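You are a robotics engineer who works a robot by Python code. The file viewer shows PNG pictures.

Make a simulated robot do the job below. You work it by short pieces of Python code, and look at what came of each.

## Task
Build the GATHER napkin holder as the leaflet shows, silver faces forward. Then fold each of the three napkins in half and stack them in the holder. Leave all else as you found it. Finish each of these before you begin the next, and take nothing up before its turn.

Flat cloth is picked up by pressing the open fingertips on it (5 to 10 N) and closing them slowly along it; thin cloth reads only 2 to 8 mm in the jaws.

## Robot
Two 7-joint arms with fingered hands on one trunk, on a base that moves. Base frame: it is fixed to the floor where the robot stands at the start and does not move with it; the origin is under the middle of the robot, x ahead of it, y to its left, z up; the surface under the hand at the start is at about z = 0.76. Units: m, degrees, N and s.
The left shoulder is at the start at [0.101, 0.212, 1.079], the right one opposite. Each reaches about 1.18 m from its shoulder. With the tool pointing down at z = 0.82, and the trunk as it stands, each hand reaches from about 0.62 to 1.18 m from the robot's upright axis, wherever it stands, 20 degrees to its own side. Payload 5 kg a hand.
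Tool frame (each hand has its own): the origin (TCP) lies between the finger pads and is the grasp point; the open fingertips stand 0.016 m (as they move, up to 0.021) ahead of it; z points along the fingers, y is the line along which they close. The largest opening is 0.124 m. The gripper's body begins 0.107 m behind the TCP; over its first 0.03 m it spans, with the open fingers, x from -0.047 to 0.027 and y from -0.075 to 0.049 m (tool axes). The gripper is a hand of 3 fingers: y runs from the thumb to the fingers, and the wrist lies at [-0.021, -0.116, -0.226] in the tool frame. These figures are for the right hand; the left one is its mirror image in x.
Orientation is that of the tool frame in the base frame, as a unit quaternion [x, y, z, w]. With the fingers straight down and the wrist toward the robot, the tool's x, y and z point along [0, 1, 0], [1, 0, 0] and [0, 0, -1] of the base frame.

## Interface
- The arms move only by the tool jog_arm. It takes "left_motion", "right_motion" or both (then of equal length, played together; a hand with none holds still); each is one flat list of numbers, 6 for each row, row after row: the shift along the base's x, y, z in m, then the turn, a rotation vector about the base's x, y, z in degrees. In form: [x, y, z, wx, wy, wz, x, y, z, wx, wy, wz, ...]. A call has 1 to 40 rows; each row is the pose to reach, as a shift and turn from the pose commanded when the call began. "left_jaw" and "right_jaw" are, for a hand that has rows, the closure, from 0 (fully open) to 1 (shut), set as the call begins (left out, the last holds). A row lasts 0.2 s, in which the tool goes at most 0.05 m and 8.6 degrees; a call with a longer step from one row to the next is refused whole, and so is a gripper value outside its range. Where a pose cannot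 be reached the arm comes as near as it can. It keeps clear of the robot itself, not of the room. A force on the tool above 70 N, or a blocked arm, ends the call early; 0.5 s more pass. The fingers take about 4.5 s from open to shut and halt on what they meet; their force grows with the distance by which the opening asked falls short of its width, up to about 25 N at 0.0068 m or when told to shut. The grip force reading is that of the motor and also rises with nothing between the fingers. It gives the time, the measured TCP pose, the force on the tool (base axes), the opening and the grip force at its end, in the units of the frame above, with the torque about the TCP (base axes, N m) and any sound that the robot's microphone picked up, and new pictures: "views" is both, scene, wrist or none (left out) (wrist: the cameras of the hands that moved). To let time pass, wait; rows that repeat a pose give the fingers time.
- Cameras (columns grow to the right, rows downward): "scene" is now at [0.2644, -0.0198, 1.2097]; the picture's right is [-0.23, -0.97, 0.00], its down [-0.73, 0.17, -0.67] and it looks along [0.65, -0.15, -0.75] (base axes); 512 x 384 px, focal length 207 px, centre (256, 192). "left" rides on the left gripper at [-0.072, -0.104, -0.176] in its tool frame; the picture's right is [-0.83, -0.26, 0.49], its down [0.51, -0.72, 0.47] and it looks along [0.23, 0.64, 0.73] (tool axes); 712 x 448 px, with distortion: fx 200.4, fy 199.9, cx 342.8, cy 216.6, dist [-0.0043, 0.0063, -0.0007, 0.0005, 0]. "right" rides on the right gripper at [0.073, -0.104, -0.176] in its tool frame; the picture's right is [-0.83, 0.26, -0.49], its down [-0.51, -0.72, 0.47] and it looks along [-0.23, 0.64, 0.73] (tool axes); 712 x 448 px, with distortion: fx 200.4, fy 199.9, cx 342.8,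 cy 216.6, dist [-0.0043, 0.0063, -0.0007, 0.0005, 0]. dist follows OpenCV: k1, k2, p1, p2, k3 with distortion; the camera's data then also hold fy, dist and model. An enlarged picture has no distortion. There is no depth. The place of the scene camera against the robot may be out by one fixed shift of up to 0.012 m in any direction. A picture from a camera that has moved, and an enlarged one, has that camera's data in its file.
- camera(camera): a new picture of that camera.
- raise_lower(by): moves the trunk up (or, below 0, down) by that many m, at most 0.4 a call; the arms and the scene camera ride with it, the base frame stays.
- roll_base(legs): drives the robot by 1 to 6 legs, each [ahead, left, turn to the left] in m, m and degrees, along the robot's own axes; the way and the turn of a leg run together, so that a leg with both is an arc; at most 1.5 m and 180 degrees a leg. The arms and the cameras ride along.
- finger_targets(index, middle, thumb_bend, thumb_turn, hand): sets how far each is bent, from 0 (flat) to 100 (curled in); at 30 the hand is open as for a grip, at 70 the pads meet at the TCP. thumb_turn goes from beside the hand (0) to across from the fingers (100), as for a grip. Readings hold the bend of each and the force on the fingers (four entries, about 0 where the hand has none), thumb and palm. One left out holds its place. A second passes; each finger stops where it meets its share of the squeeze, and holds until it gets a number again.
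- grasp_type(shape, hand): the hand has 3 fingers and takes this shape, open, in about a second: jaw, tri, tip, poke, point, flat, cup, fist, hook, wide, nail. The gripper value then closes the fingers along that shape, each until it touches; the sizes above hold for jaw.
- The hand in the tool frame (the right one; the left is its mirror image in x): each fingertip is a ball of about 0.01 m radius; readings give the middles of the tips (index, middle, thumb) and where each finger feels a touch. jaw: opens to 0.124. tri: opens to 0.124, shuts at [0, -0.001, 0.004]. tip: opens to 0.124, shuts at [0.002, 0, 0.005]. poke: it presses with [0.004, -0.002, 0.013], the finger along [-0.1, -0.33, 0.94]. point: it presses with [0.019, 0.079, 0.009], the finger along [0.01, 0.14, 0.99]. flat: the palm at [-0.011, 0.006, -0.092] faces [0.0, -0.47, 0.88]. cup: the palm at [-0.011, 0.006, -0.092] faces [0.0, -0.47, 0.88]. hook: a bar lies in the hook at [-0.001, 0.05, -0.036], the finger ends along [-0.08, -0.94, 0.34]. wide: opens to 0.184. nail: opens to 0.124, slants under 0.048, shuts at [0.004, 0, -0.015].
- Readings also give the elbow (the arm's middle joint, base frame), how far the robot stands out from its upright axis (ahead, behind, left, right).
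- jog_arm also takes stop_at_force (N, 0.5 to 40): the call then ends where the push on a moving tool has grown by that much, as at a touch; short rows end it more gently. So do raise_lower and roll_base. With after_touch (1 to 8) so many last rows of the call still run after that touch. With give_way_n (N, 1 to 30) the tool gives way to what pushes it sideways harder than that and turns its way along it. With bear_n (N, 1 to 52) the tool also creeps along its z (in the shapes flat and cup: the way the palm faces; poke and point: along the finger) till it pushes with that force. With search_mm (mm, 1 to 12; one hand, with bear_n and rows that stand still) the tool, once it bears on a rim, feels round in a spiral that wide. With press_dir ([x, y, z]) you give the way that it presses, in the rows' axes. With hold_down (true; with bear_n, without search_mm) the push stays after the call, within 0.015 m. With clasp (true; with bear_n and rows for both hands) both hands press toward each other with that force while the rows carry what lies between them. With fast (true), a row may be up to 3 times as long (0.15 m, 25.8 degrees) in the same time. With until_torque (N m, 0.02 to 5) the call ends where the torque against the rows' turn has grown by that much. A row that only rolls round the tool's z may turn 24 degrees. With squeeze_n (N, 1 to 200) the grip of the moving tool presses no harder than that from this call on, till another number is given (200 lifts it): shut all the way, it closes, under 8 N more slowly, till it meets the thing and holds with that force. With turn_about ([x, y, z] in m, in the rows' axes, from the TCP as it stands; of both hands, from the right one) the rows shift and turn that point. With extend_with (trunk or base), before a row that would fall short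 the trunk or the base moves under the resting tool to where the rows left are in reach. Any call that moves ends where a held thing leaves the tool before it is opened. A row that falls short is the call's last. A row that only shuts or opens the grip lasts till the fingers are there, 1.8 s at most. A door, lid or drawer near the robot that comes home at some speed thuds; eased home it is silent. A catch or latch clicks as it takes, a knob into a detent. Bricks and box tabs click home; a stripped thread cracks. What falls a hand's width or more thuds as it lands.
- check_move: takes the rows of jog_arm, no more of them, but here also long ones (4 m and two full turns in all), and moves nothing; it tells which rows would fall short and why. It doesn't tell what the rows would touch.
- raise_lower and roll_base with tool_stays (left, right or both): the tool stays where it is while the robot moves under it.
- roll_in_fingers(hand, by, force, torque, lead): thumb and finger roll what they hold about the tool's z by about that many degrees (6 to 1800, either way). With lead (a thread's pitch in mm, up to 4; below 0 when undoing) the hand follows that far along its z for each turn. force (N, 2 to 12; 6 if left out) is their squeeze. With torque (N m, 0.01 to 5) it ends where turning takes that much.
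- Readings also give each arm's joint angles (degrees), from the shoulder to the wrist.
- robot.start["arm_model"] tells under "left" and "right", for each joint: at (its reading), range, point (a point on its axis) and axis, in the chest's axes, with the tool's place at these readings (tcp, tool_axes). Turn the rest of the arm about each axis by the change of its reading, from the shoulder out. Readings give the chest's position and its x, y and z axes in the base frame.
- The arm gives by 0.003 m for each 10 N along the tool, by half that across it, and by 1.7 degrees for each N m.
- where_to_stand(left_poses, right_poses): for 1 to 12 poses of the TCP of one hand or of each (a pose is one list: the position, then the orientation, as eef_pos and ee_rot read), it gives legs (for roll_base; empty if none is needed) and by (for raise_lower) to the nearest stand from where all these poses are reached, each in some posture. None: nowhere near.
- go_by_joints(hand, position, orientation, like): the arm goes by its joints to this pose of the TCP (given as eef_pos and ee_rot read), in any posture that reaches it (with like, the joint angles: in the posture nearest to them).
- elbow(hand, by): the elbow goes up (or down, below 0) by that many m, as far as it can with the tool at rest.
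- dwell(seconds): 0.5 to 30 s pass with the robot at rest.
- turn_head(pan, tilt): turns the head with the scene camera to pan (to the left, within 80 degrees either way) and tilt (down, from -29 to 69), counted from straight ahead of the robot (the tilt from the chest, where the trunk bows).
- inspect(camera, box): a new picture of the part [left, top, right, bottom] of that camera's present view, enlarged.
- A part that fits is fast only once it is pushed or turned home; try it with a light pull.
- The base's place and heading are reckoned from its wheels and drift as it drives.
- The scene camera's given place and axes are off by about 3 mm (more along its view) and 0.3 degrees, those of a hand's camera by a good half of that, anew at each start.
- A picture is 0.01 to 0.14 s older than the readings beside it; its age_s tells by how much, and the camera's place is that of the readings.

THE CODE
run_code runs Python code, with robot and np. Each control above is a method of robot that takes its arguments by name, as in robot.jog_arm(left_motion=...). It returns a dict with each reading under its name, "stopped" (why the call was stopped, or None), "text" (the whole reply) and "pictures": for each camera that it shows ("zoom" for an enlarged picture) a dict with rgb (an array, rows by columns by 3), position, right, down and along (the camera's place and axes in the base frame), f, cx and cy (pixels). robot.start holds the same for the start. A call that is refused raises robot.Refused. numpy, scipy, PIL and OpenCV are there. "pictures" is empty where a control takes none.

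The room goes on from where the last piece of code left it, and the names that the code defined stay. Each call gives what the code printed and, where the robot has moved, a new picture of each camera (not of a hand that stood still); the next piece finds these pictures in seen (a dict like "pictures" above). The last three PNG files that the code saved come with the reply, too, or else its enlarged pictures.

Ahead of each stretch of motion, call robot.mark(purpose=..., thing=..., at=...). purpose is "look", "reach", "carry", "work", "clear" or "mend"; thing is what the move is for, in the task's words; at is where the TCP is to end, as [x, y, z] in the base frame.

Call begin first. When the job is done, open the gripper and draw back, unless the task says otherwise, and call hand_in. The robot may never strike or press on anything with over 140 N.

Request:
begin()

```text
The code runs in /workdir/runs/start0.
clock: 0.0
left_eef_pos: [0.7303, 0.2784, 0.8866]
left_ee_rot: [0.706, 0.708, -0.002, -0.003]
left_force: [0.0, 0.0, 0.0]
left_ft_torque: [0.0, 0.0, 0.0]
left_width: 0.1237
left_gripper_force: 0.1
left_shape: jaw
left_bend: [30.0, 30.0, 30.0, 97.0]
left_finger forces: [0.0, 0.0, 0.0, 0.0, 0.0, 0.1]
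left_fingertips: [[-0.0086, 0.0713, 0.0041], [0.0159, 0.0724, 0.0055], [0.0005, -0.0711, 0.0015]]
left_joint angles: [81.4, 48.9, -27.0, 119.9, 47.4, -98.3, 39.9]
left_elbow: [0.354, 0.5611, 0.8698]
right_eef_pos: [0.5563, -0.3369, 0.9755]
right_ee_rot: [0.708, 0.706, -0.001, 0.004]
right_force: [0.0, 0.0, 0.0]
right_ft_torque: [0.0, 0.0, 0.0]
right_width: 0.1237
right_gripper_force: 0.1
right_shape: jaw
right_bend: [30.0, 30.0, 30.0, 97.0]
right_finger forces: [0.0, 0.0, 0.0, 0.0, 0.0, 0.0]
right_fingertips: [[0.0097, 0.0718, 0.0038], [-0.0159, 0.0718, 0.0044], [0.0002, -0.0718, 0.0022]]
right_joint angles: [39.6, 105.0, 10.3, 139.4, 78.7, -64.9, 57.8]
right_elbow: [0.1289, -0.672, 1.211]
trunk travel left (down, up): [-0.267, 0.296]
robot x, y, heading: [0.002, -0.0011, 0.0]
stands out: [0.83, 0.3, 0.66, 0.76]
chest position: [0.0845, -0.0, 1.0906]
chest axes: [[0.8035, 0.0, -0.5953], [0.0, 1.0, 0.0], [0.5953, 0.0, 0.8035]]
head pan, tilt: [-13.2, 48.2]
at 0 s; pictures: scene, right, left
```

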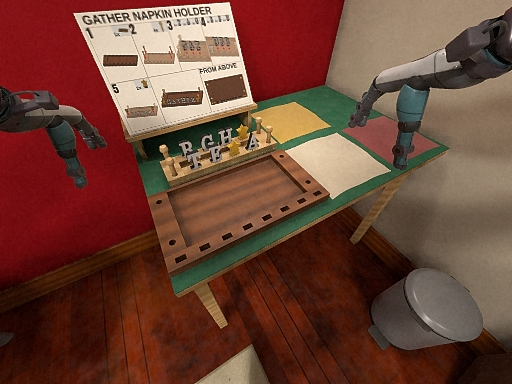

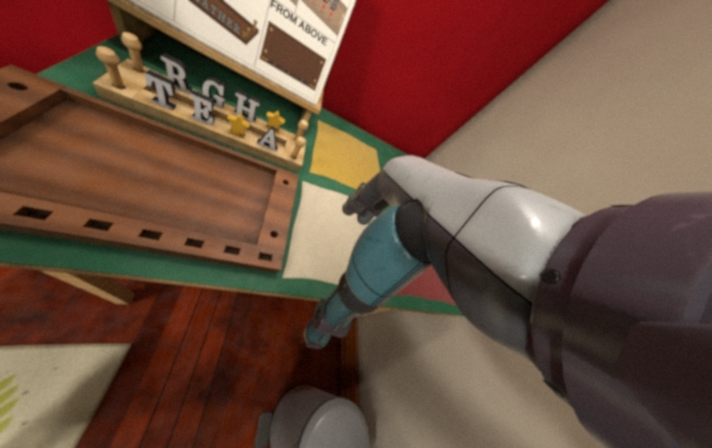

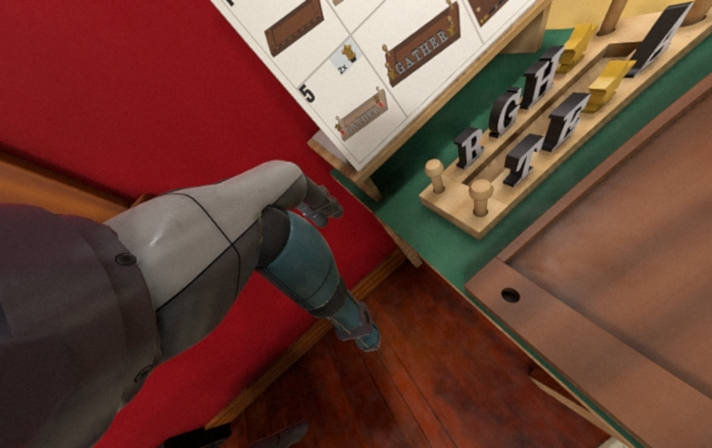

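```python
from PIL import Image
import json
print(robot.start.keys())
def save(p,name):
    Image.fromarray(np.asarray(p['rgb']).astype(np.uint8)).save(name)
def insp(cam,box,name=None):
    r=robot.inspect(camera=cam,box=box)
    p=r['pictures']['zoom']
    if name: save(p,name)
    return p
z1=insp('scene',[70,0,270,150],'a.png')
z2=insp('scene',[150,105,290,200],'b.png')
z3=insp('scene',[140,140,340,290],'c.png')
print({k:(v if k!='rgb' else v.shape) for k,v in z1.items()})
print({k:(v if k!='rgb' else v.shape) for k,v in robot.start['pictures']['scene'].items()})
print({k:(v if k!='rgb' else v.shape) for k,v in robot.start['pictures']['left'].items()})
print(robot.start['arm_model'])
```

```text
dict_keys(['stopped', 'text', 'clock', 'left_eef_pos', 'left_ee_rot', 'left_force', 'left_ft_torque', 'left_width', 'left_gripper_force', 'left_shape', 'left_bend', 'left_finger forces', 'left_fingertips', 'left_joint angles', 'left_elbow', 'right_eef_pos', 'right_ee_rot', 'right_force', 'right_ft_torque', 'right_width', 'right_gripper_force', 'right_shape', 'right_bend', 'right_finger forces', 'right_fingertips', 'right_joint angles', 'right_elbow', 'trunk travel left (down, up)', 'robot x, y, heading', 'stands out', 'chest position', 'chest axes', 'head pan, tilt', 'pictures', 'arm_model'])
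{'position': array([ 0.2644, -0.0198,  1.2097]), 'right': array([-0.229 , -0.9734,  0.    ]), 'down': array([-0.7258,  0.1708, -0.6664]), 'along': array([ 0.6486, -0.1526, -0.7456]), 'f': 530.0, 'cx': 476.2, 'cy': 491.5, 'age_s': 0.042, 'rgb': (384, 512, 3)}
{'position': array([ 0.2644, -0.0198,  1.2097]), 'right': array([-0.229 , -0.9734,  0.    ]), 'down': array([-0.7258,  0.1708, -0.6664]), 'along': array([ 0.6486, -0.1526, -0.7456]), 'f': 207.0, 'cx': 256.0, 'cy': 192.0, 'age_s': 0.042, 'rgb': (384, 512, 3)}
{'position': array([0.6275, 0.2052, 1.0638]), 'right': array([-0.2631, -0.8303, -0.4913]), 'down': array([-0.7254,  0.5059, -0.4667]), 'along': array([ 0.636 ,  0.2336, -0.7355]), 'f': 200.4, 'cx': 342.8, 'cy': 216.6, 'fy': 199.9, 'dist': array([-0.0043,  0.0063, -0.0007,  0.0005,  0.    ]), 'model': 'radial', 'age_s': 0.042, 'rgb': (448, 712, 3)}
{'left': {'at': [81.45, 48.86, -26.99, 119.89, 47.39, -98.28, 39.88], 'range': [[-66.0, 170.0], [-23.0, 147.0], [-147.0, 147.0], [2.0, 144.0], [-164.0, 164.0], [-115.0, 115.0], [-172.0, 172.0]], 'point': [[0.02, 0.1279, 0.0], [0.02, 0.2117, 0.0], [0.1134, 0.3198, -0.014], [0.3481, 0.5613, -0.017], [0.3886, 0.4898, 0.1034], [0.4138, 0.2993, 0.3343], [0.4664, 0.2995, 0.3183]], 'axis': [[0.0, -1.0, 0.0], [0.1487, 0.0, 0.9889], [-0.6506, -0.7531, 0.0978], [0.5961, -0.5862, -0.5486], [-0.0837, 0.6342, -0.7687], [-0.1841, -0.7679, -0.6135], [-0.9571, -0.0021, 0.2899]], 'slides': [False, False, False, False, False, False, False], 'tcp': [0.6403, 0.2785, 0.2205], 'tool_axes': [[-0.0023, 1.0, -0.0003], [0.8075, 0.002, 0.5899], [0.5899, 0.0011, -0.8075]]}, 'right': {'at': [39.65, 105.04, 10.25, 139.44, 78.69, -64.86, 57.76], 'range': [[-66.0, 170.0], [-23.0, 147.0], [-147.0, 147.0], [2.0, 144.0], [-164.0, 164.0], [-115.0, 115.0],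 [-172.0, 172.0]], 'point': [[0.02, -0.128, 0.0], [0.02, -0.2117, 0.0], [-0.0038, -0.3503, 0.0287], [-0.0359, -0.6721, 0.1229], [0.0552, -0.5855, 0.1967], [0.2195, -0.3561, 0.2995], [0.2723, -0.3565, 0.2842]], 'axis': [[0.0, -1.0, 0.0], [-0.77, 0.0, -0.638], [-0.1655, -0.9658, 0.1998], [-0.7434, 0.2553, 0.6182], [0.5471, 0.7638, 0.3425], [0.2315, -0.5313, 0.815], [0.9606, -0.0074, -0.2777]], 'slides': [False, False, False, False, False, False, False], 'tcp': [0.4476, -0.3367, 0.1885], 'tool_axes': [[0.0064, 1.0, -0.0046], [0.8, -0.0024, 0.6001], [0.6, -0.0075, -0.7999]]}}
at 0 s; pictures: a.png, b.png, c.png
```

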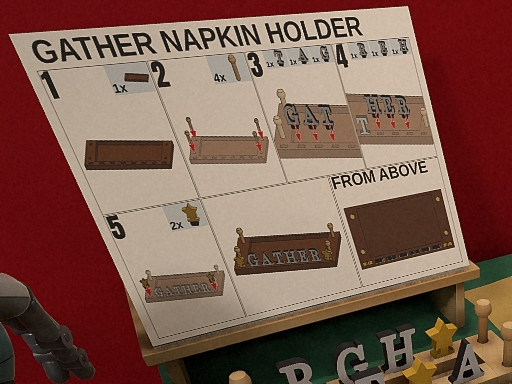

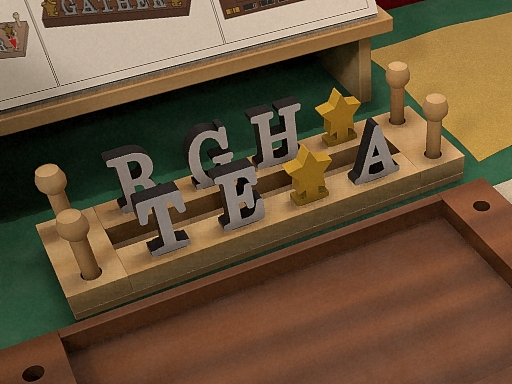

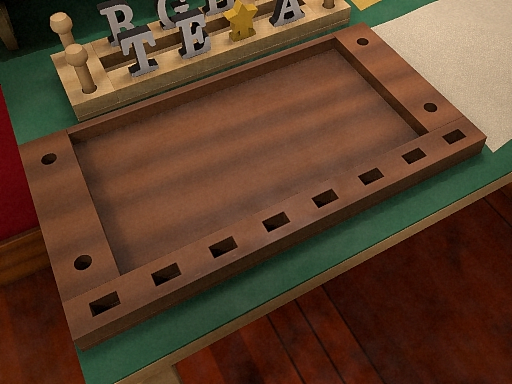

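```python
def mosaic(ps,name,cols=2):
    ims=[np.asarray(p['rgb']).astype(np.uint8) for p in ps]
    h=max(i.shape[0] for i in ims); w=max(i.shape[1] for i in ims)
    rows=(len(ims)+cols-1)//cols
    M=np.zeros((h*rows,w*cols,3),np.uint8)
    for k,i in enumerate(ims):
        M[(k//cols)*h:(k//cols)*h+i.shape[0],(k%cols)*w:(k%cols)*w+i.shape[1]]=i
    Image.fromarray(M).save(name)
mosaic([insp('scene',b) for b in ([85,20,155,72],[120,15,190,67],[160,10,230,62],[190,10,260,62])],'a.png')
mosaic([insp('scene',b) for b in ([110,72,180,124],[150,70,220,122],[190,55,260,107],[160,10,245,72])],'b.png')
mosaic([insp('left',b) for b in ([370,0,490,90],[300,40,420,150],[440,0,560,80],[400,0,712,250])],'c.png')
```

```text
at 0 s; pictures: a.png, b.png, c.png
```

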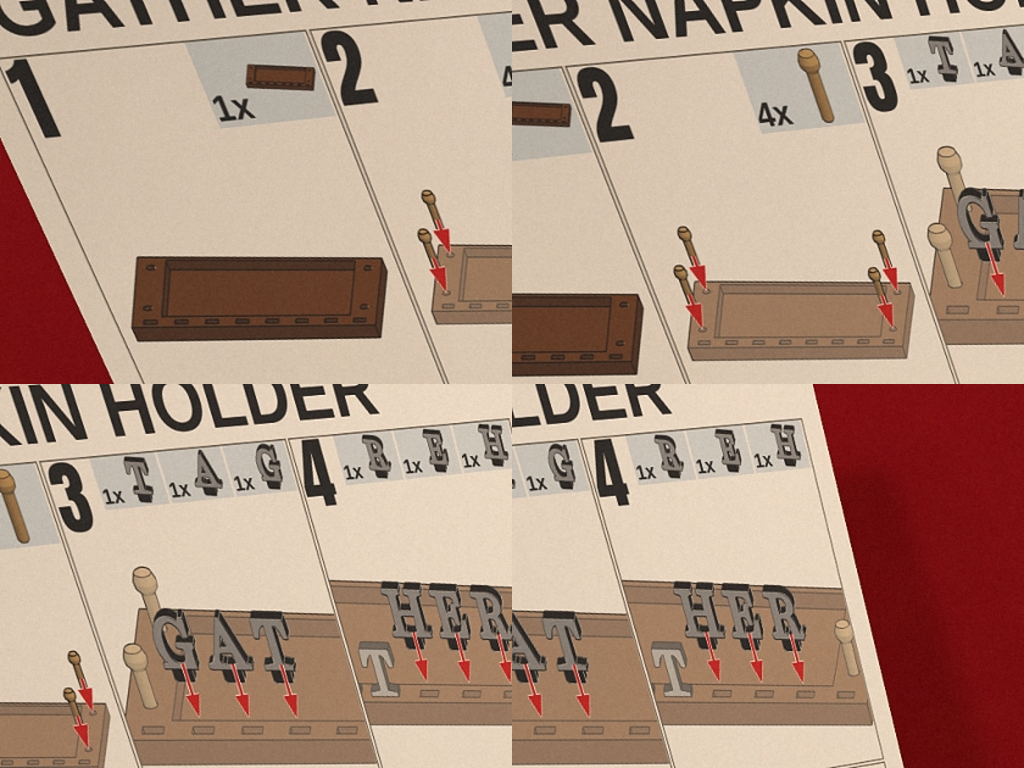

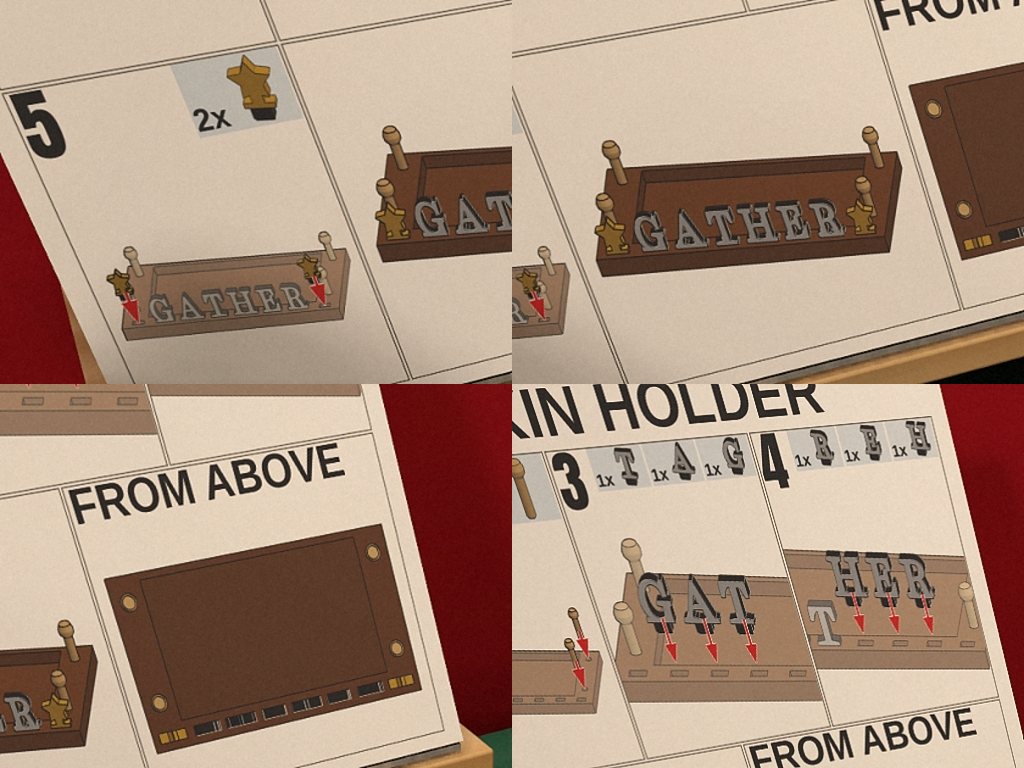

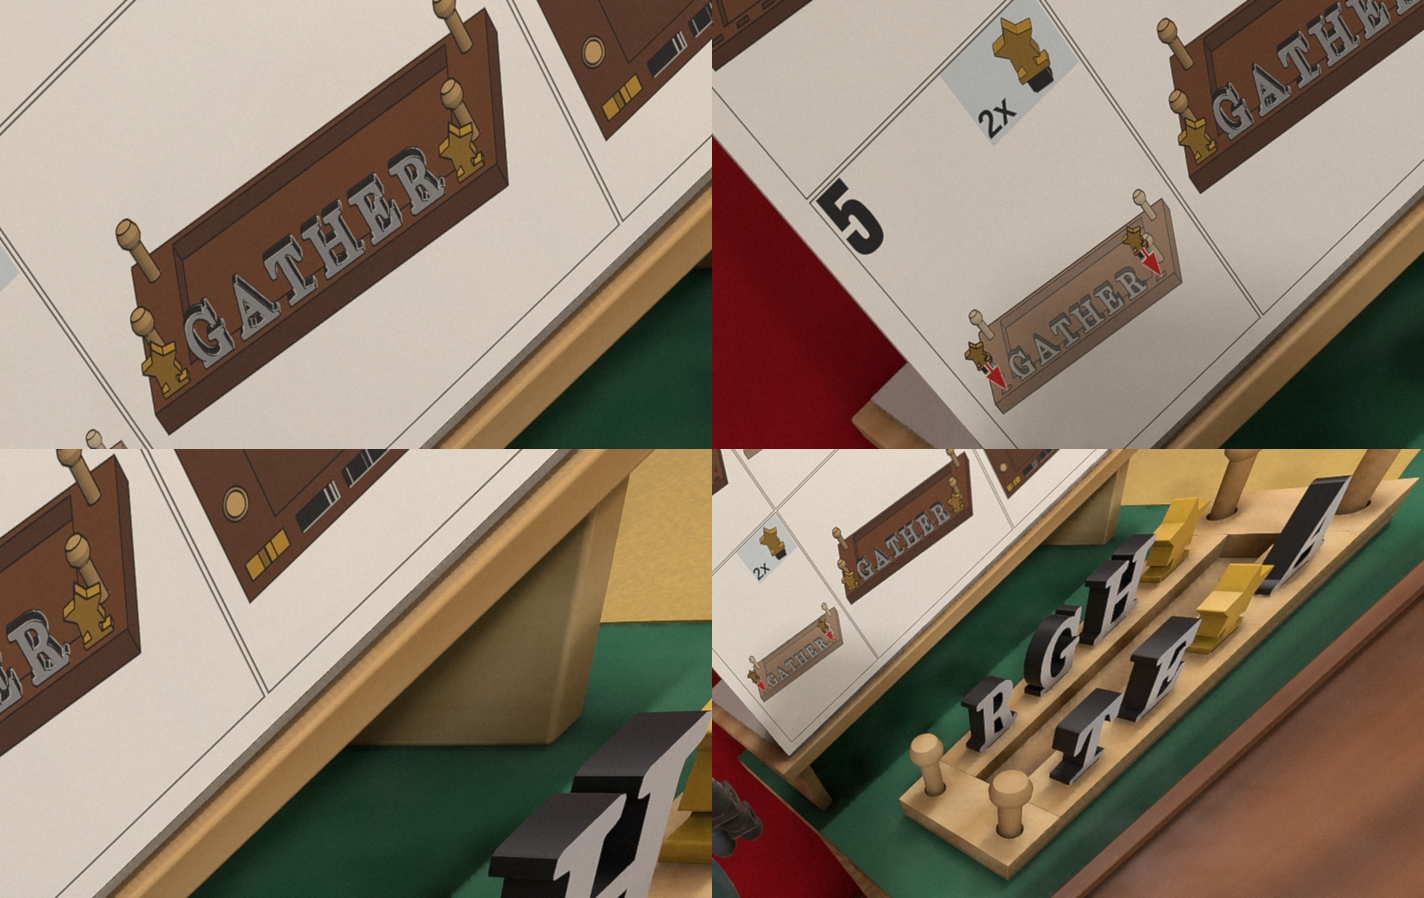

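```python
import cv2
from scipy.spatial.transform import Rotation as Rot
from scipy.optimize import least_squares
from PIL import ImageDraw
def proj(p,X):
    X=np.asarray(X,float); d=X-p['position']
    x=d@p['right']; y=d@p['down']; z=d@p['along']
    u=x/z; v=y/z
    if 'dist' in p and p['dist'] is not None:
        k1,k2,p1,p2,k3=p['dist']; r2=u*u+v*v; s=1+k1*r2+k2*r2*r2+k3*r2**3
        u,v=u*s+2*p1*u*v+p2*(r2+2*u*u), v*s+p1*(r2+2*v*v)+2*p2*u*v
    return np.stack([p['cx']+p['f']*u,p['cy']+p.get('fy',p['f'])*v],-1)
def ray(p,uv):
    u=(uv[0]-p['cx'])/p['f']; v=(uv[1]-p['cy'])/p.get('fy',p['f'])
    if 'dist' in p and p['dist'] is not None:
        u,v=cv2.undistortPoints(np.array([[[u,v]]],float),np.eye(3),np.array(p['dist'],float))[0,0]
    d=p['along']+u*p['right']+v*p['down']; return d/np.linalg.norm(d)
def onz(p,uv,z):
    d=ray(p,uv); return p['position']+d*(z-p['position'][2])/d[2]
def tri(obs):
    A=np.zeros((3,3)); b=np.zeros(3)
    for p,uv in obs:
        d=ray(p,uv); M=np.eye(3)-np.outer(d,d); A+=M; b+=M@p['position']
    X=np.linalg.solve(A,b)
    res=[np.linalg.norm(np.cross(ray(p,uv),X-p['position'])) for p,uv in obs]
    return X,np.round(res,4)
def zoom_at(cam,X,half,ref=None):
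    if ref is None: ref=robot.camera(camera=cam)['pictures'][cam]
    u,v=proj(ref,X); H,W=ref['rgb'].shape[:2]
    hw=half; hh=half*H/W
    l=min(max(u-hw,0),W-2*hw); t=min(max(v-hh,0),H-2*hh)
    return insp(cam,[int(round(l)),int(round(t)),int(round(l+2*hw)),int(round(t+2*hh))])
def ortho(ps,z,xr,yr,res=0.0005,fr=None):
    # picture: up = +x, right = -y
    xs=np.arange(xr[1],xr[0],-res); ys=np.arange(yr[1],yr[0],-res)
    Y,X=np.meshgrid(ys,xs); P=np.stack([X,Y,np.full_like(X,z)],-1)
    if fr is not None: P=fr(P)
    out=np.zeros(X.shape+(3,),np.uint8)
    for p in ps:
        uv=proj(p,P).astype(np.float32); H,W=p['rgb'].shape[:2]
        m=(uv[...,0]>1)&(uv[...,0]<W-2)&(uv[...,1]>1)&(uv[...,1]<H-2)&(((P-p['position'])@p['along'])>0)
        im=cv2.remap(np.asarray(p['rgb']).astype(np.uint8),uv[...,0]-0.5,uv[...,1]-0.5,cv2.INTER_CUBIC)
        out[m]=im[m]
    return out
def grid(im,xr,yr,res,step=0.02):
    I=Image.fromarray(im); d=ImageDraw.Draw(I,'RGBA')
    for x in np.arange(np.ceil(xr[0]/step)*step,xr[1],step):
        v=(xr[1]-x)/res; d.line([(0,v),(I.width,v)],fill=(0,255,255,70)); d.text((2,v-10),'%.2f'%x,fill=(255,255,0,255))
    for y in np.arange(np.ceil(yr[0]/step)*step,yr[1],step):
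        u=(yr[1]-y)/res; d.line([(u,0),(u,I.height)],fill=(0,255,255,70)); d.text((u+2,2),'%.2f'%y,fill=(255,255,0,255))
    return I
def tiles(cam,box,w):
    ref=robot.start['pictures'][cam]; H,W=ref['rgb'].shape[:2]; h=int(w*H/W); out=[]
    for t in range(box[1],box[3],int(h*0.85)):
        for l in range(box[0],box[2],int(w*0.85)):
            l2=min(l,W-w); t2=min(t,H-h)
            out.append(insp(cam,[l2,t2,l2+w,t2+h]))
    return out
S0=tiles('scene',[130,80,450,300],88)
L0=tiles('left',[400,0,712,448],160)
R0=tiles('right',[0,20,470,320],160)
xr=(0.40,0.90); yr=(-0.62,0.2)
grid(ortho(S0,0.76,xr,yr,0.0006),xr,yr,0.0006,0.05).save('a.png')
grid(ortho(L0,0.76,xr,yr,0.0006),xr,yr,0.0006,0.05).save('b.png')
grid(ortho(R0,0.76,xr,yr,0.0006),xr,yr,0.0006,0.05).save('c.png')
```

```text
at 0 s; pictures: a.png, b.png, c.png
```

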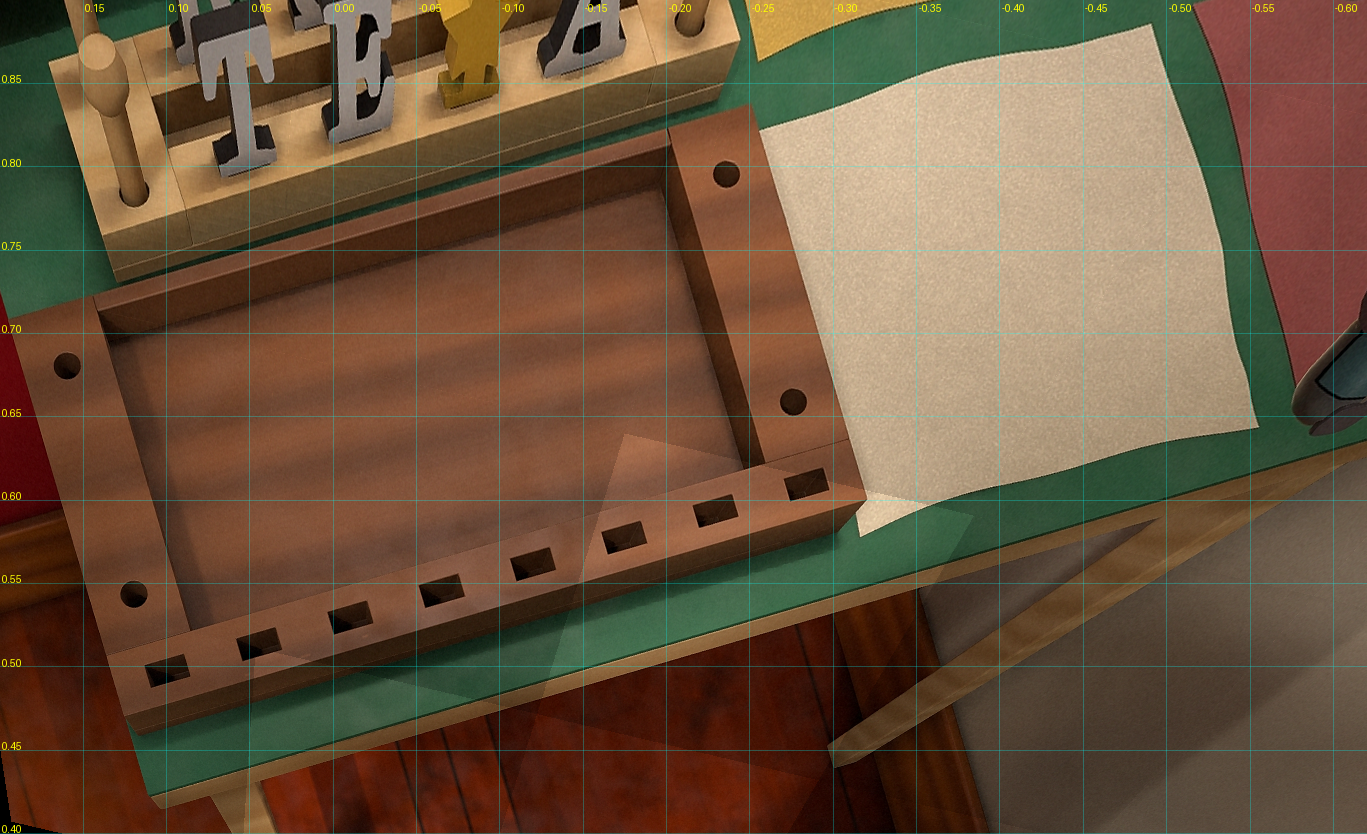

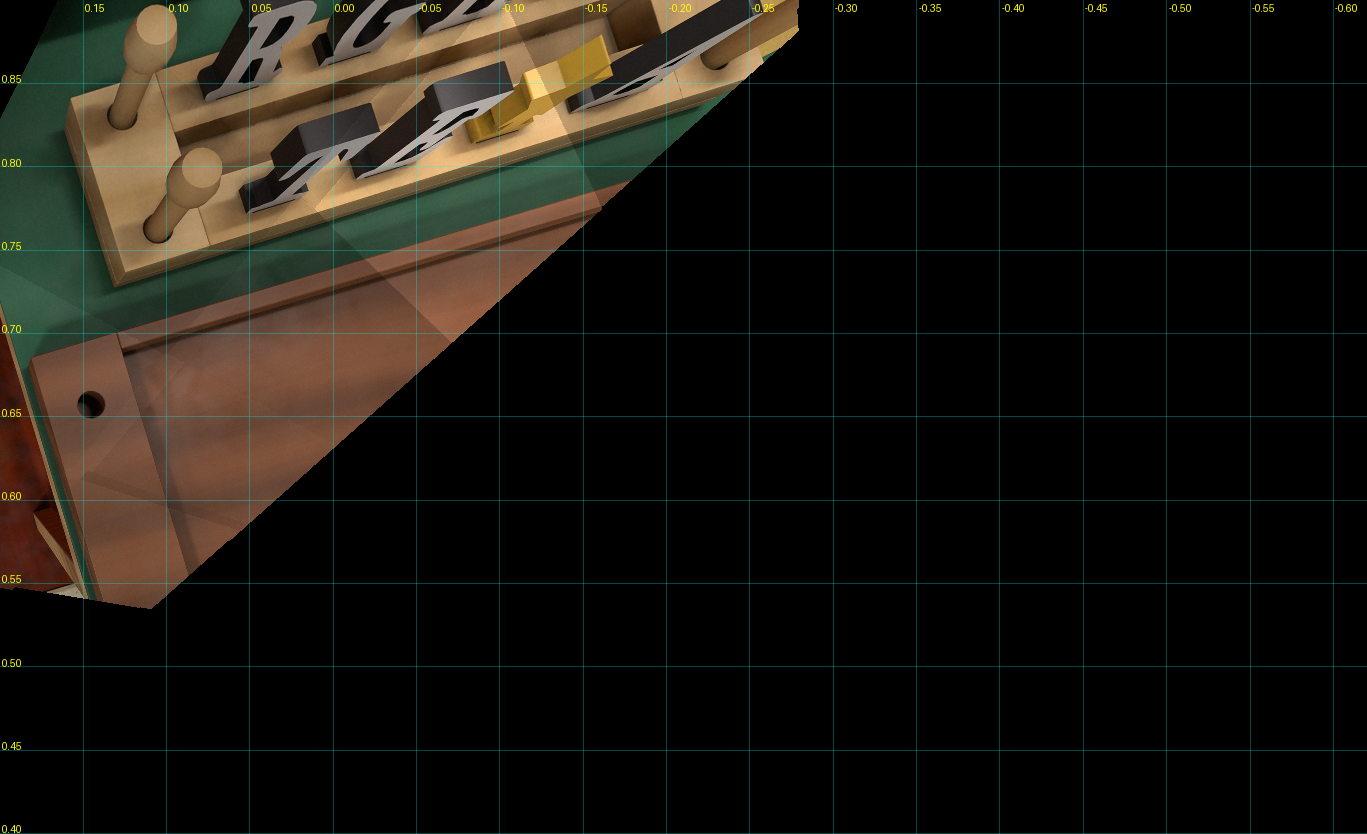

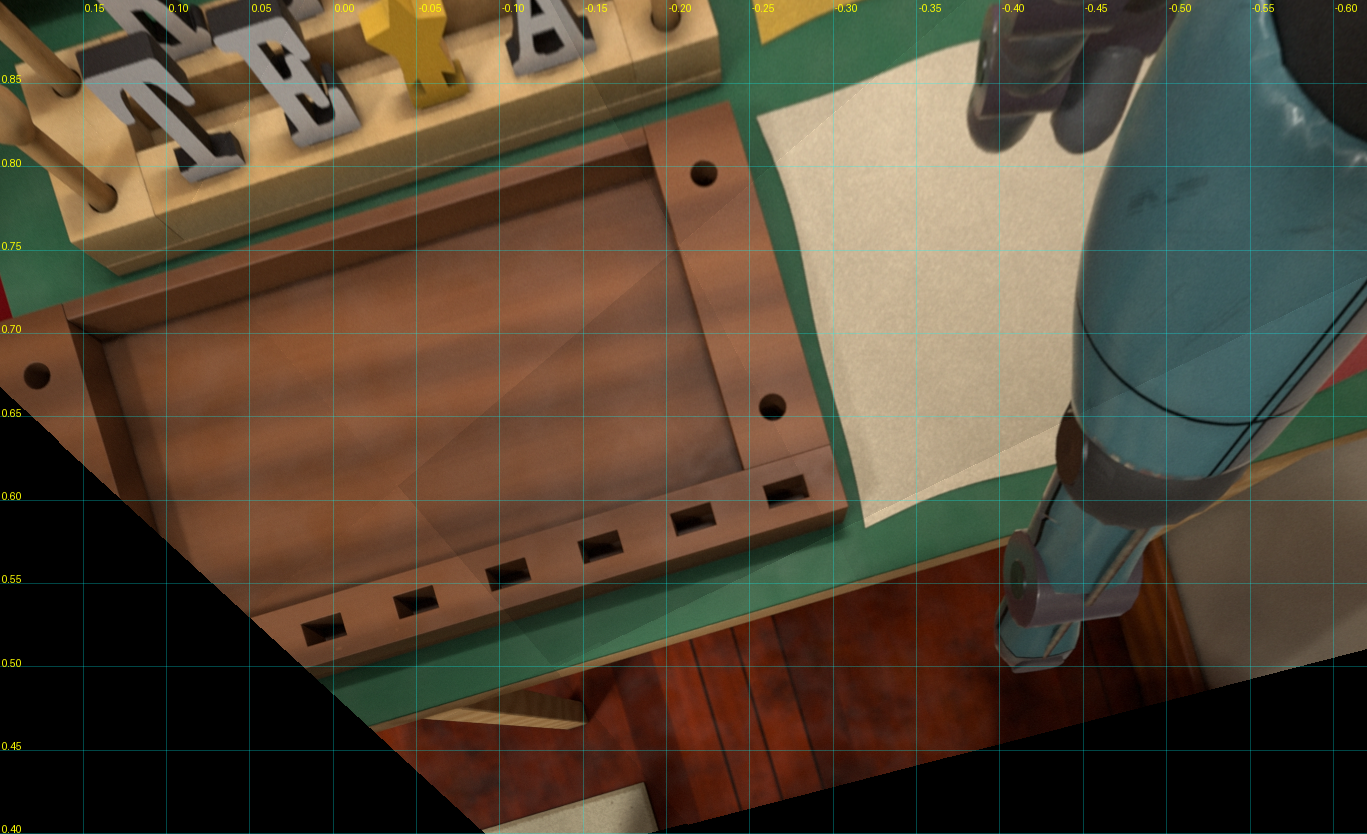

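```python
P0=robot.start['pictures']
def o2p(uv,xr=(0.40,0.90),yr=(-0.62,0.2),res=0.0006,z=0.76):
    return np.array([xr[1]-uv[1]*res,yr[1]-uv[0]*res,z])
F={'hBL':dict(scene=(67,365.5),left=(91,404),right=(37,376)),
'hBR':dict(scene=(726,174),right=(703.5,173)),
'hFR':dict(scene=(793,402),right=(772,407)),
's8':dict(scene=(806.5,484),right=(786,491)),
's3':dict(scene=(350,617.5),right=(324,629)),
'cream':dict(scene=(861,536),right=(865,527)),
'yel':dict(scene=(758,61),right=(762,44)),
'rackFLb':dict(scene=(117,283),left=(116,287),right=(120,275)),
'rackFLt':dict(scene=(102,236),left=(126,272),right=(71,241)),
'rackpostFL':dict(scene=(134,192),left=(158,229),right=(103,197)),
'rackpostFR':dict(scene=(690,22),left=(715,55),right=(666,18)),
'baseBLin':dict(scene=(93,295),left=(117,333),right=(62,305)),
}
def tri_rays(os,ds):
    A=np.zeros((3,3)); b=np.zeros(3)
    for o,d in zip(os,ds):
        M=np.eye(3)-np.outer(d,d); A+=M; b+=M@o
    X=np.linalg.solve(A,b)
    return X,[np.cross(d,X-o) for o,d in zip(os,ds)]
def solve(sh,verbose=False):
    out=[]
    for k,f in F.items():
        os=[];ds=[]
        for c,uv in f.items():
            o=P0[c]['position']; d=o2p(uv)-o; d/=np.linalg.norm(d)
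            os.append(o+(sh if c=='scene' else 0)); ds.append(d)
        X,r=tri_rays(os,ds); out+=list(np.concatenate(r))
        if verbose: print(k,X.round(4),[round(np.linalg.norm(q),4) for q in r])
    return np.array(out)
solve(np.zeros(3),True)
s=least_squares(lambda sh:np.r_[solve(sh),sh*0.05],np.zeros(3)); print(s.x); solve(s.x,True)
xr=(0.70,1.25); yr=(-0.8,0.2)
grid(ortho([P0['scene']]+S0,0.76,(0.55,1.3),(-0.95,0.2),0.001),(0.55,1.3),(-0.95,0.2),0.001,0.05).save('a.png')
```

```text
hBL [0.6574 0.1496 0.7853] [np.float64(0.0001), np.float64(0.0024), np.float64(0.0025)]
hBR [ 0.7743 -0.2254  0.7811] [np.float64(0.0025), np.float64(0.0025)]
hFR [ 0.6436 -0.2641  0.7798] [np.float64(0.0019), np.float64(0.0019)]
s8 [ 0.5963 -0.272   0.7794] [np.float64(0.0015), np.float64(0.0015)]
s3 [ 0.5178 -0.01    0.7815] [np.float64(0.001), np.float64(0.001)]
cream [ 0.585  -0.3209  0.7526] [np.float64(0.0015), np.float64(0.0015)]
yel [ 0.8757 -0.258   0.7542] [np.float64(0.0029), np.float64(0.0029)]
rackFLb [0.7317 0.1294 0.7588] [np.float64(0.0009), np.float64(0.0033), np.float64(0.0038)]
rackFLt [0.7314 0.1299 0.785 ] [np.float64(0.0003), np.float64(0.0035), np.float64(0.0038)]
rackpostFL [0.7558 0.1118 0.7849] [np.float64(0.0001), np.float64(0.004), np.float64(0.004)]
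rackpostFR [ 0.8559 -0.2036  0.7824] [np.float64(0.0007), np.float64(0.0054), np.float64(0.0054)]
baseBLin [0.6968 0.135  0.7855] [np.float64(0.0002), np.float64(0.0028), np.float64(0.0026)]
[ 0.00415816  0.00098193 -0.00224455]
hBL [0.6576 0.1493 0.7861] [np.float64(0.0008), np.float64(0.0028), np.float64(0.0022)]
hBR [ 0.7779 -0.2247  0.7783] [np.float64(0.0017), np.float64(0.0017)]
hFR [ 0.6461 -0.2634  0.7776] [np.float64(0.0005), np.float64(0.0005)]
s8 [ 0.5984 -0.2712  0.7777] [np.float64(0.0), np.float64(0.0)]
s3 [ 0.5187 -0.0097  0.7825] [np.float64(0.0003), np.float64(0.0003)]
cream [ 0.5871 -0.3202  0.751 ] [np.float64(0.0002), np.float64(0.0002)]
yel [ 0.8807 -0.2577  0.7505] [np.float64(0.0022), np.float64(0.0022)]
rackFLb [0.7317 0.1292 0.7595] [np.float64(0.001), np.float64(0.0037), np.float64(0.0035)]
rackFLt [0.7315 0.1298 0.7855] [np.float64(0.0004), np.float64(0.0038), np.float64(0.0035)]
rackpostFL [0.7558 0.1118 0.7854] [np.float64(0.0007), np.float64(0.0043), np.float64(0.0037)]
rackpostFR [ 0.8559 -0.2027  0.7827] [np.float64(0.0006), np.float64(0.0055), np.float64(0.0053)]
baseBLin [0.6969 0.1348 0.7861] [np.float64(0.001), np.float64(0.0031), np.float64(0.0023)]
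at 0 s; pictures: a.png
```

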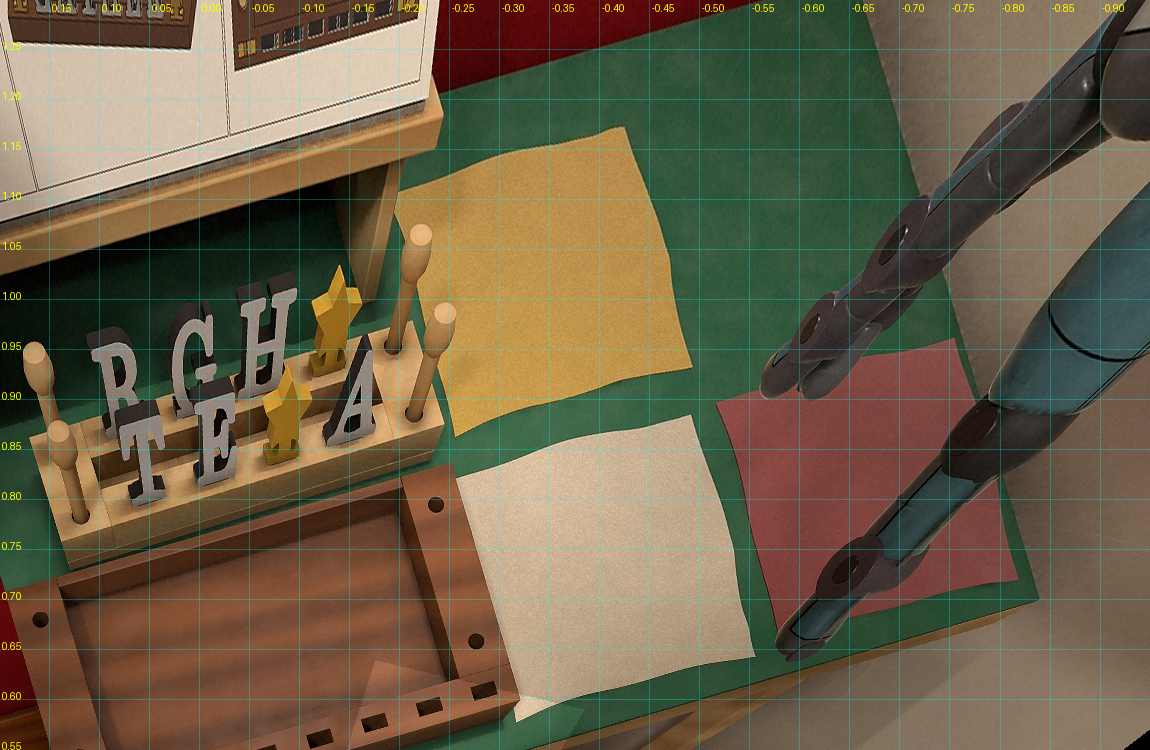

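```python
A1=insp('scene',[150,120,236,184]); A2=insp('scene',[205,95,291,159])
B1=insp('left',[410,100,570,200]); B2=insp('left',[410,150,570,250]); B3=insp('left',[300,120,460,220])
C1=insp('right',[80,15,240,115]); C2=insp('right',[200,70,360,170])
def up(p,k=2):
    q=dict(p); q['rgb']=cv2.resize(np.asarray(p['rgb']).astype(np.uint8),None,fx=k,fy=k,interpolation=cv2.INTER_CUBIC)
    for n in ('f','cx','cy','fy'):
        if n in q: q[n]=q[n]*k
    return q
A1=up(A1);A2=up(A2)
mosaic([A1,A2],'a.png',1); mosaic([B1,B2,B3],'b.png',2); mosaic([C1,C2],'c.png',2)
```

```text
at 0 s; pictures: a.png, b.png, c.png
```

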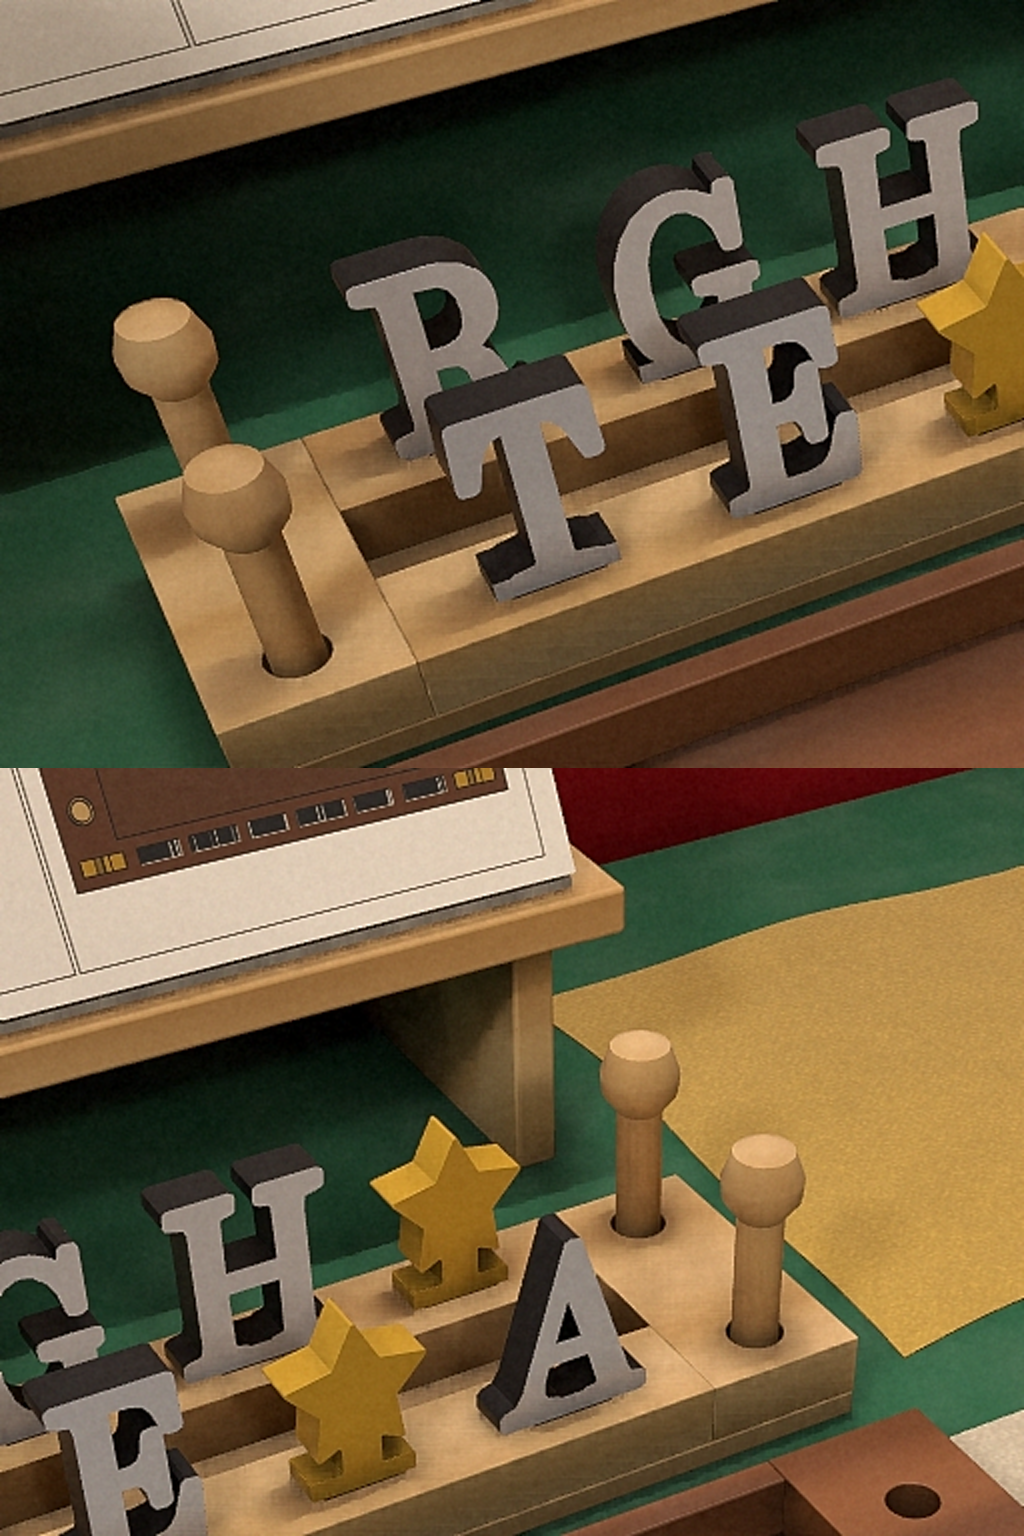

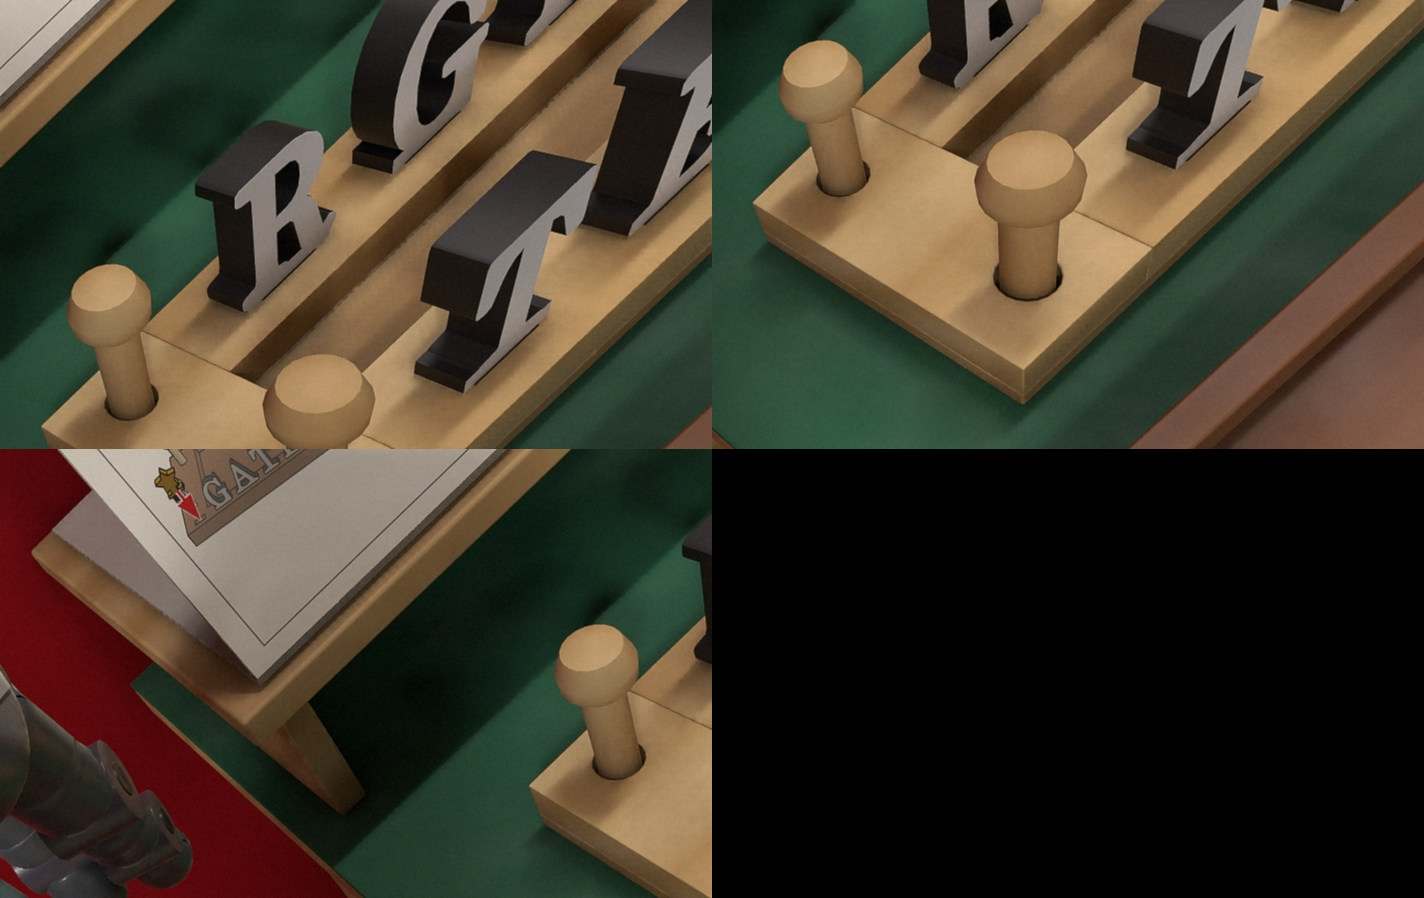

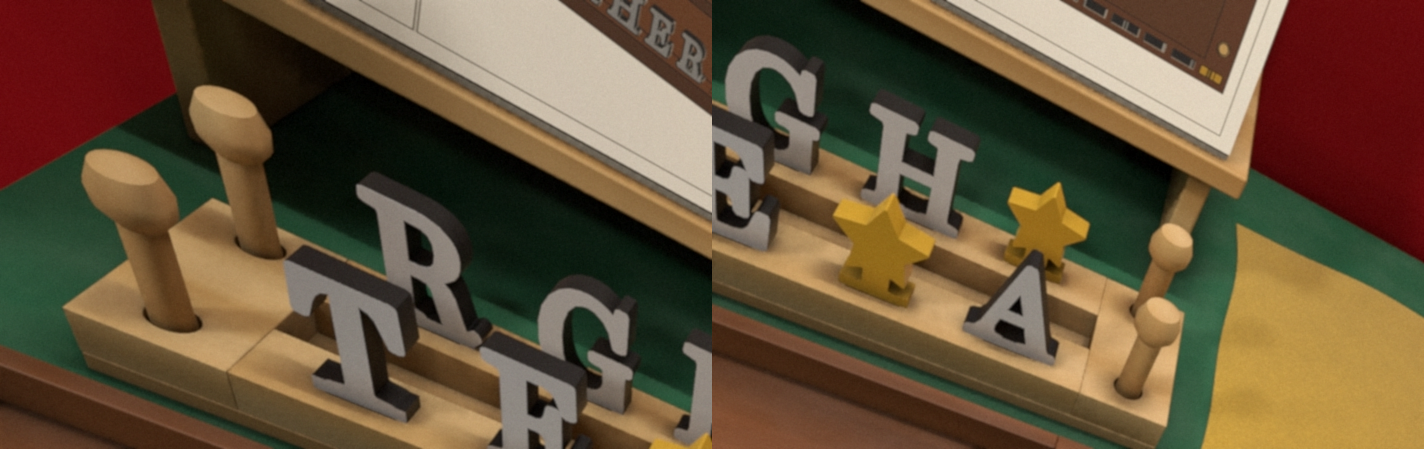

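```python
th=np.radians(16.5); ea=np.array([np.cos(th),np.sin(th),0]); eb=np.array([-np.sin(th),np.cos(th),0]); ez=np.array([0,0,1.])
def tab(X): X=np.asarray(X); return np.array([X@ea,X@eb,X[2]]).round(4)
def wld(a,b,z): return a*ea+b*eb+z*ez
pts={
'postFLtop':[(A1,(224,469)),(B2,(1030-712,160)),(C1,(122,168))],
'postBLtop':[(A1,(154,323)),(B2,(817-712,66)),(C1,(226,103))],
'postFRtop':[(A2,(763,1151-768)),(C2,(1161-712,309))],
'postBRtop':[(A2,(639,1046-768)),(C2,(1173-712,235))],
'holeFL':[(A1,(297,655)),(B2,(1028-712,279)),(C1,(173,319))],
'T_topFL':[(A1,(441,424)),(B1,(489,266)),(C1,(286,263))],
'T_topBL':[(A1,(425,398)),(B1,(429,249)),(C1,(301,246))],
'T_topFR':[(A1,(582,381)),(B1,(597,164)),(C1,(400,293))],
'T_botFL':[(A1,(499,601)),(B1,(466,393)),(C1,(314,390))],
'starFtip':[(A2,(344,1322-768)),(C2,(890-712,205))],
'starBtip':[(A2,(449,1137-768)),(C2,(1054-712,192))],
'shelfFR':[(A2,(623,887-768)),(C2,(1246-712,182))],
'legFRb':[(A2,(553,1160-768)),],
}
for k,o in pts.items():
    if len(o)>1:
        X,r=tri(o); print(k,X.round(4),tab(X),r)
    else: print(k,tab(onz(*o[0],0.755)))
sc=P0['scene']
for n,uv,z in [('skirt1',(365,250),0),('skirt2',(500,345),0),('bin top',(447,305),0.3),('bin foot',(400,345),0),('legFL',(222,326),0),('legFR',(353,243),0),('table FL',(177,293),.755),('table FR',(449,148),.755),('table BR',(326,85),.755),('redskirt',(50,290),0),('rug',(251,346),0)]:
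    print(n,tab(onz(sc,uv,z)))
def quat(yaw=16.5):
    R=Rot.from_euler('z',yaw,degrees=True)*Rot.from_matrix(np.array([[0,1,0],[1,0,0],[0,0,-1]]).T)
    return R.as_quat()
q=list(quat())
poses=[list(wld(a,b,z))+q for a,b,z in [(0.494,-0.04,0.82),(0.494,-0.43,0.82),(0.494,-0.04,0.92),(0.494,-0.43,0.92),(0.83,-0.1,0.83),(0.83,-0.43,0.83),(0.83,-0.1,0.92),(0.83,-0.43,0.92)]]
print(robot.where_to_stand(right_poses=poses)['text'])
```

```text
postFLtop [0.7558 0.1121 0.8438] [ 0.7565 -0.1072  0.8438] [0.0004 0.0035 0.0031]
postBLtop [0.8191 0.1316 0.8433] [ 0.8228 -0.1065  0.8433] [0.0004 0.0044 0.0041]
postFRtop [ 0.8562 -0.2025  0.8451] [ 0.7635 -0.4373  0.8451] [0.0029 0.0029]
postBRtop [ 0.9177 -0.1823  0.8462] [ 0.8281 -0.4354  0.8462] [0.0027 0.0027]
holeFL [0.7556 0.1122 0.7847] [ 0.7564 -0.107   0.7847] [0.0004 0.0042 0.0038]
T_topFL [0.7648 0.0636 0.8398] [ 0.7514 -0.1563  0.8398] [0.0015 0.0043 0.0028]
T_topBL [0.7774 0.0679 0.8395] [ 0.7647 -0.1556  0.8395] [0.0012 0.004  0.003 ]
T_topFR [0.7759 0.0306 0.8422] [ 0.7526 -0.1911  0.8422] [0.0018 0.0063 0.0078]
T_botFL [0.7639 0.0625 0.7846] [ 0.7502 -0.157   0.7846] [0.0008 0.0038 0.003 ]
starFtip [ 0.818  -0.0779  0.8344] [ 0.7622 -0.307   0.8344] [0.003 0.003]
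starBtip [ 0.8971 -0.1212  0.8376] [ 0.8258 -0.371   0.8376] [0.0034 0.0034]
shelfFR [ 0.9927 -0.1956  0.8577] [ 0.8963 -0.4695  0.8577] [0.0028 0.0028]
legFRb [ 0.9154 -0.4541  0.755 ]
skirt1 [ 0.4243 -0.9817  0.    ]
skirt2 [-0.2256 -1.1498  0.    ]
bin top [ 0.0572 -0.8565  0.3   ]
bin foot [ 0.0085 -0.74    0.    ]
legFL [ 0.4955 -0.0411  0.    ]
legFR [ 0.496  -0.9534  0.    ]
table FL [ 0.4398 -0.0171  0.755 ]
table FR [ 0.4389 -1.0116  0.755 ]
table BR [ 1.0929 -1.0183  0.755 ]
redskirt [1.1208 0.7138 0.    ]
rug [ 0.354  -0.1276  0.    ]
legs: []
by: 0.0
at 0 s; pictures: scene
```

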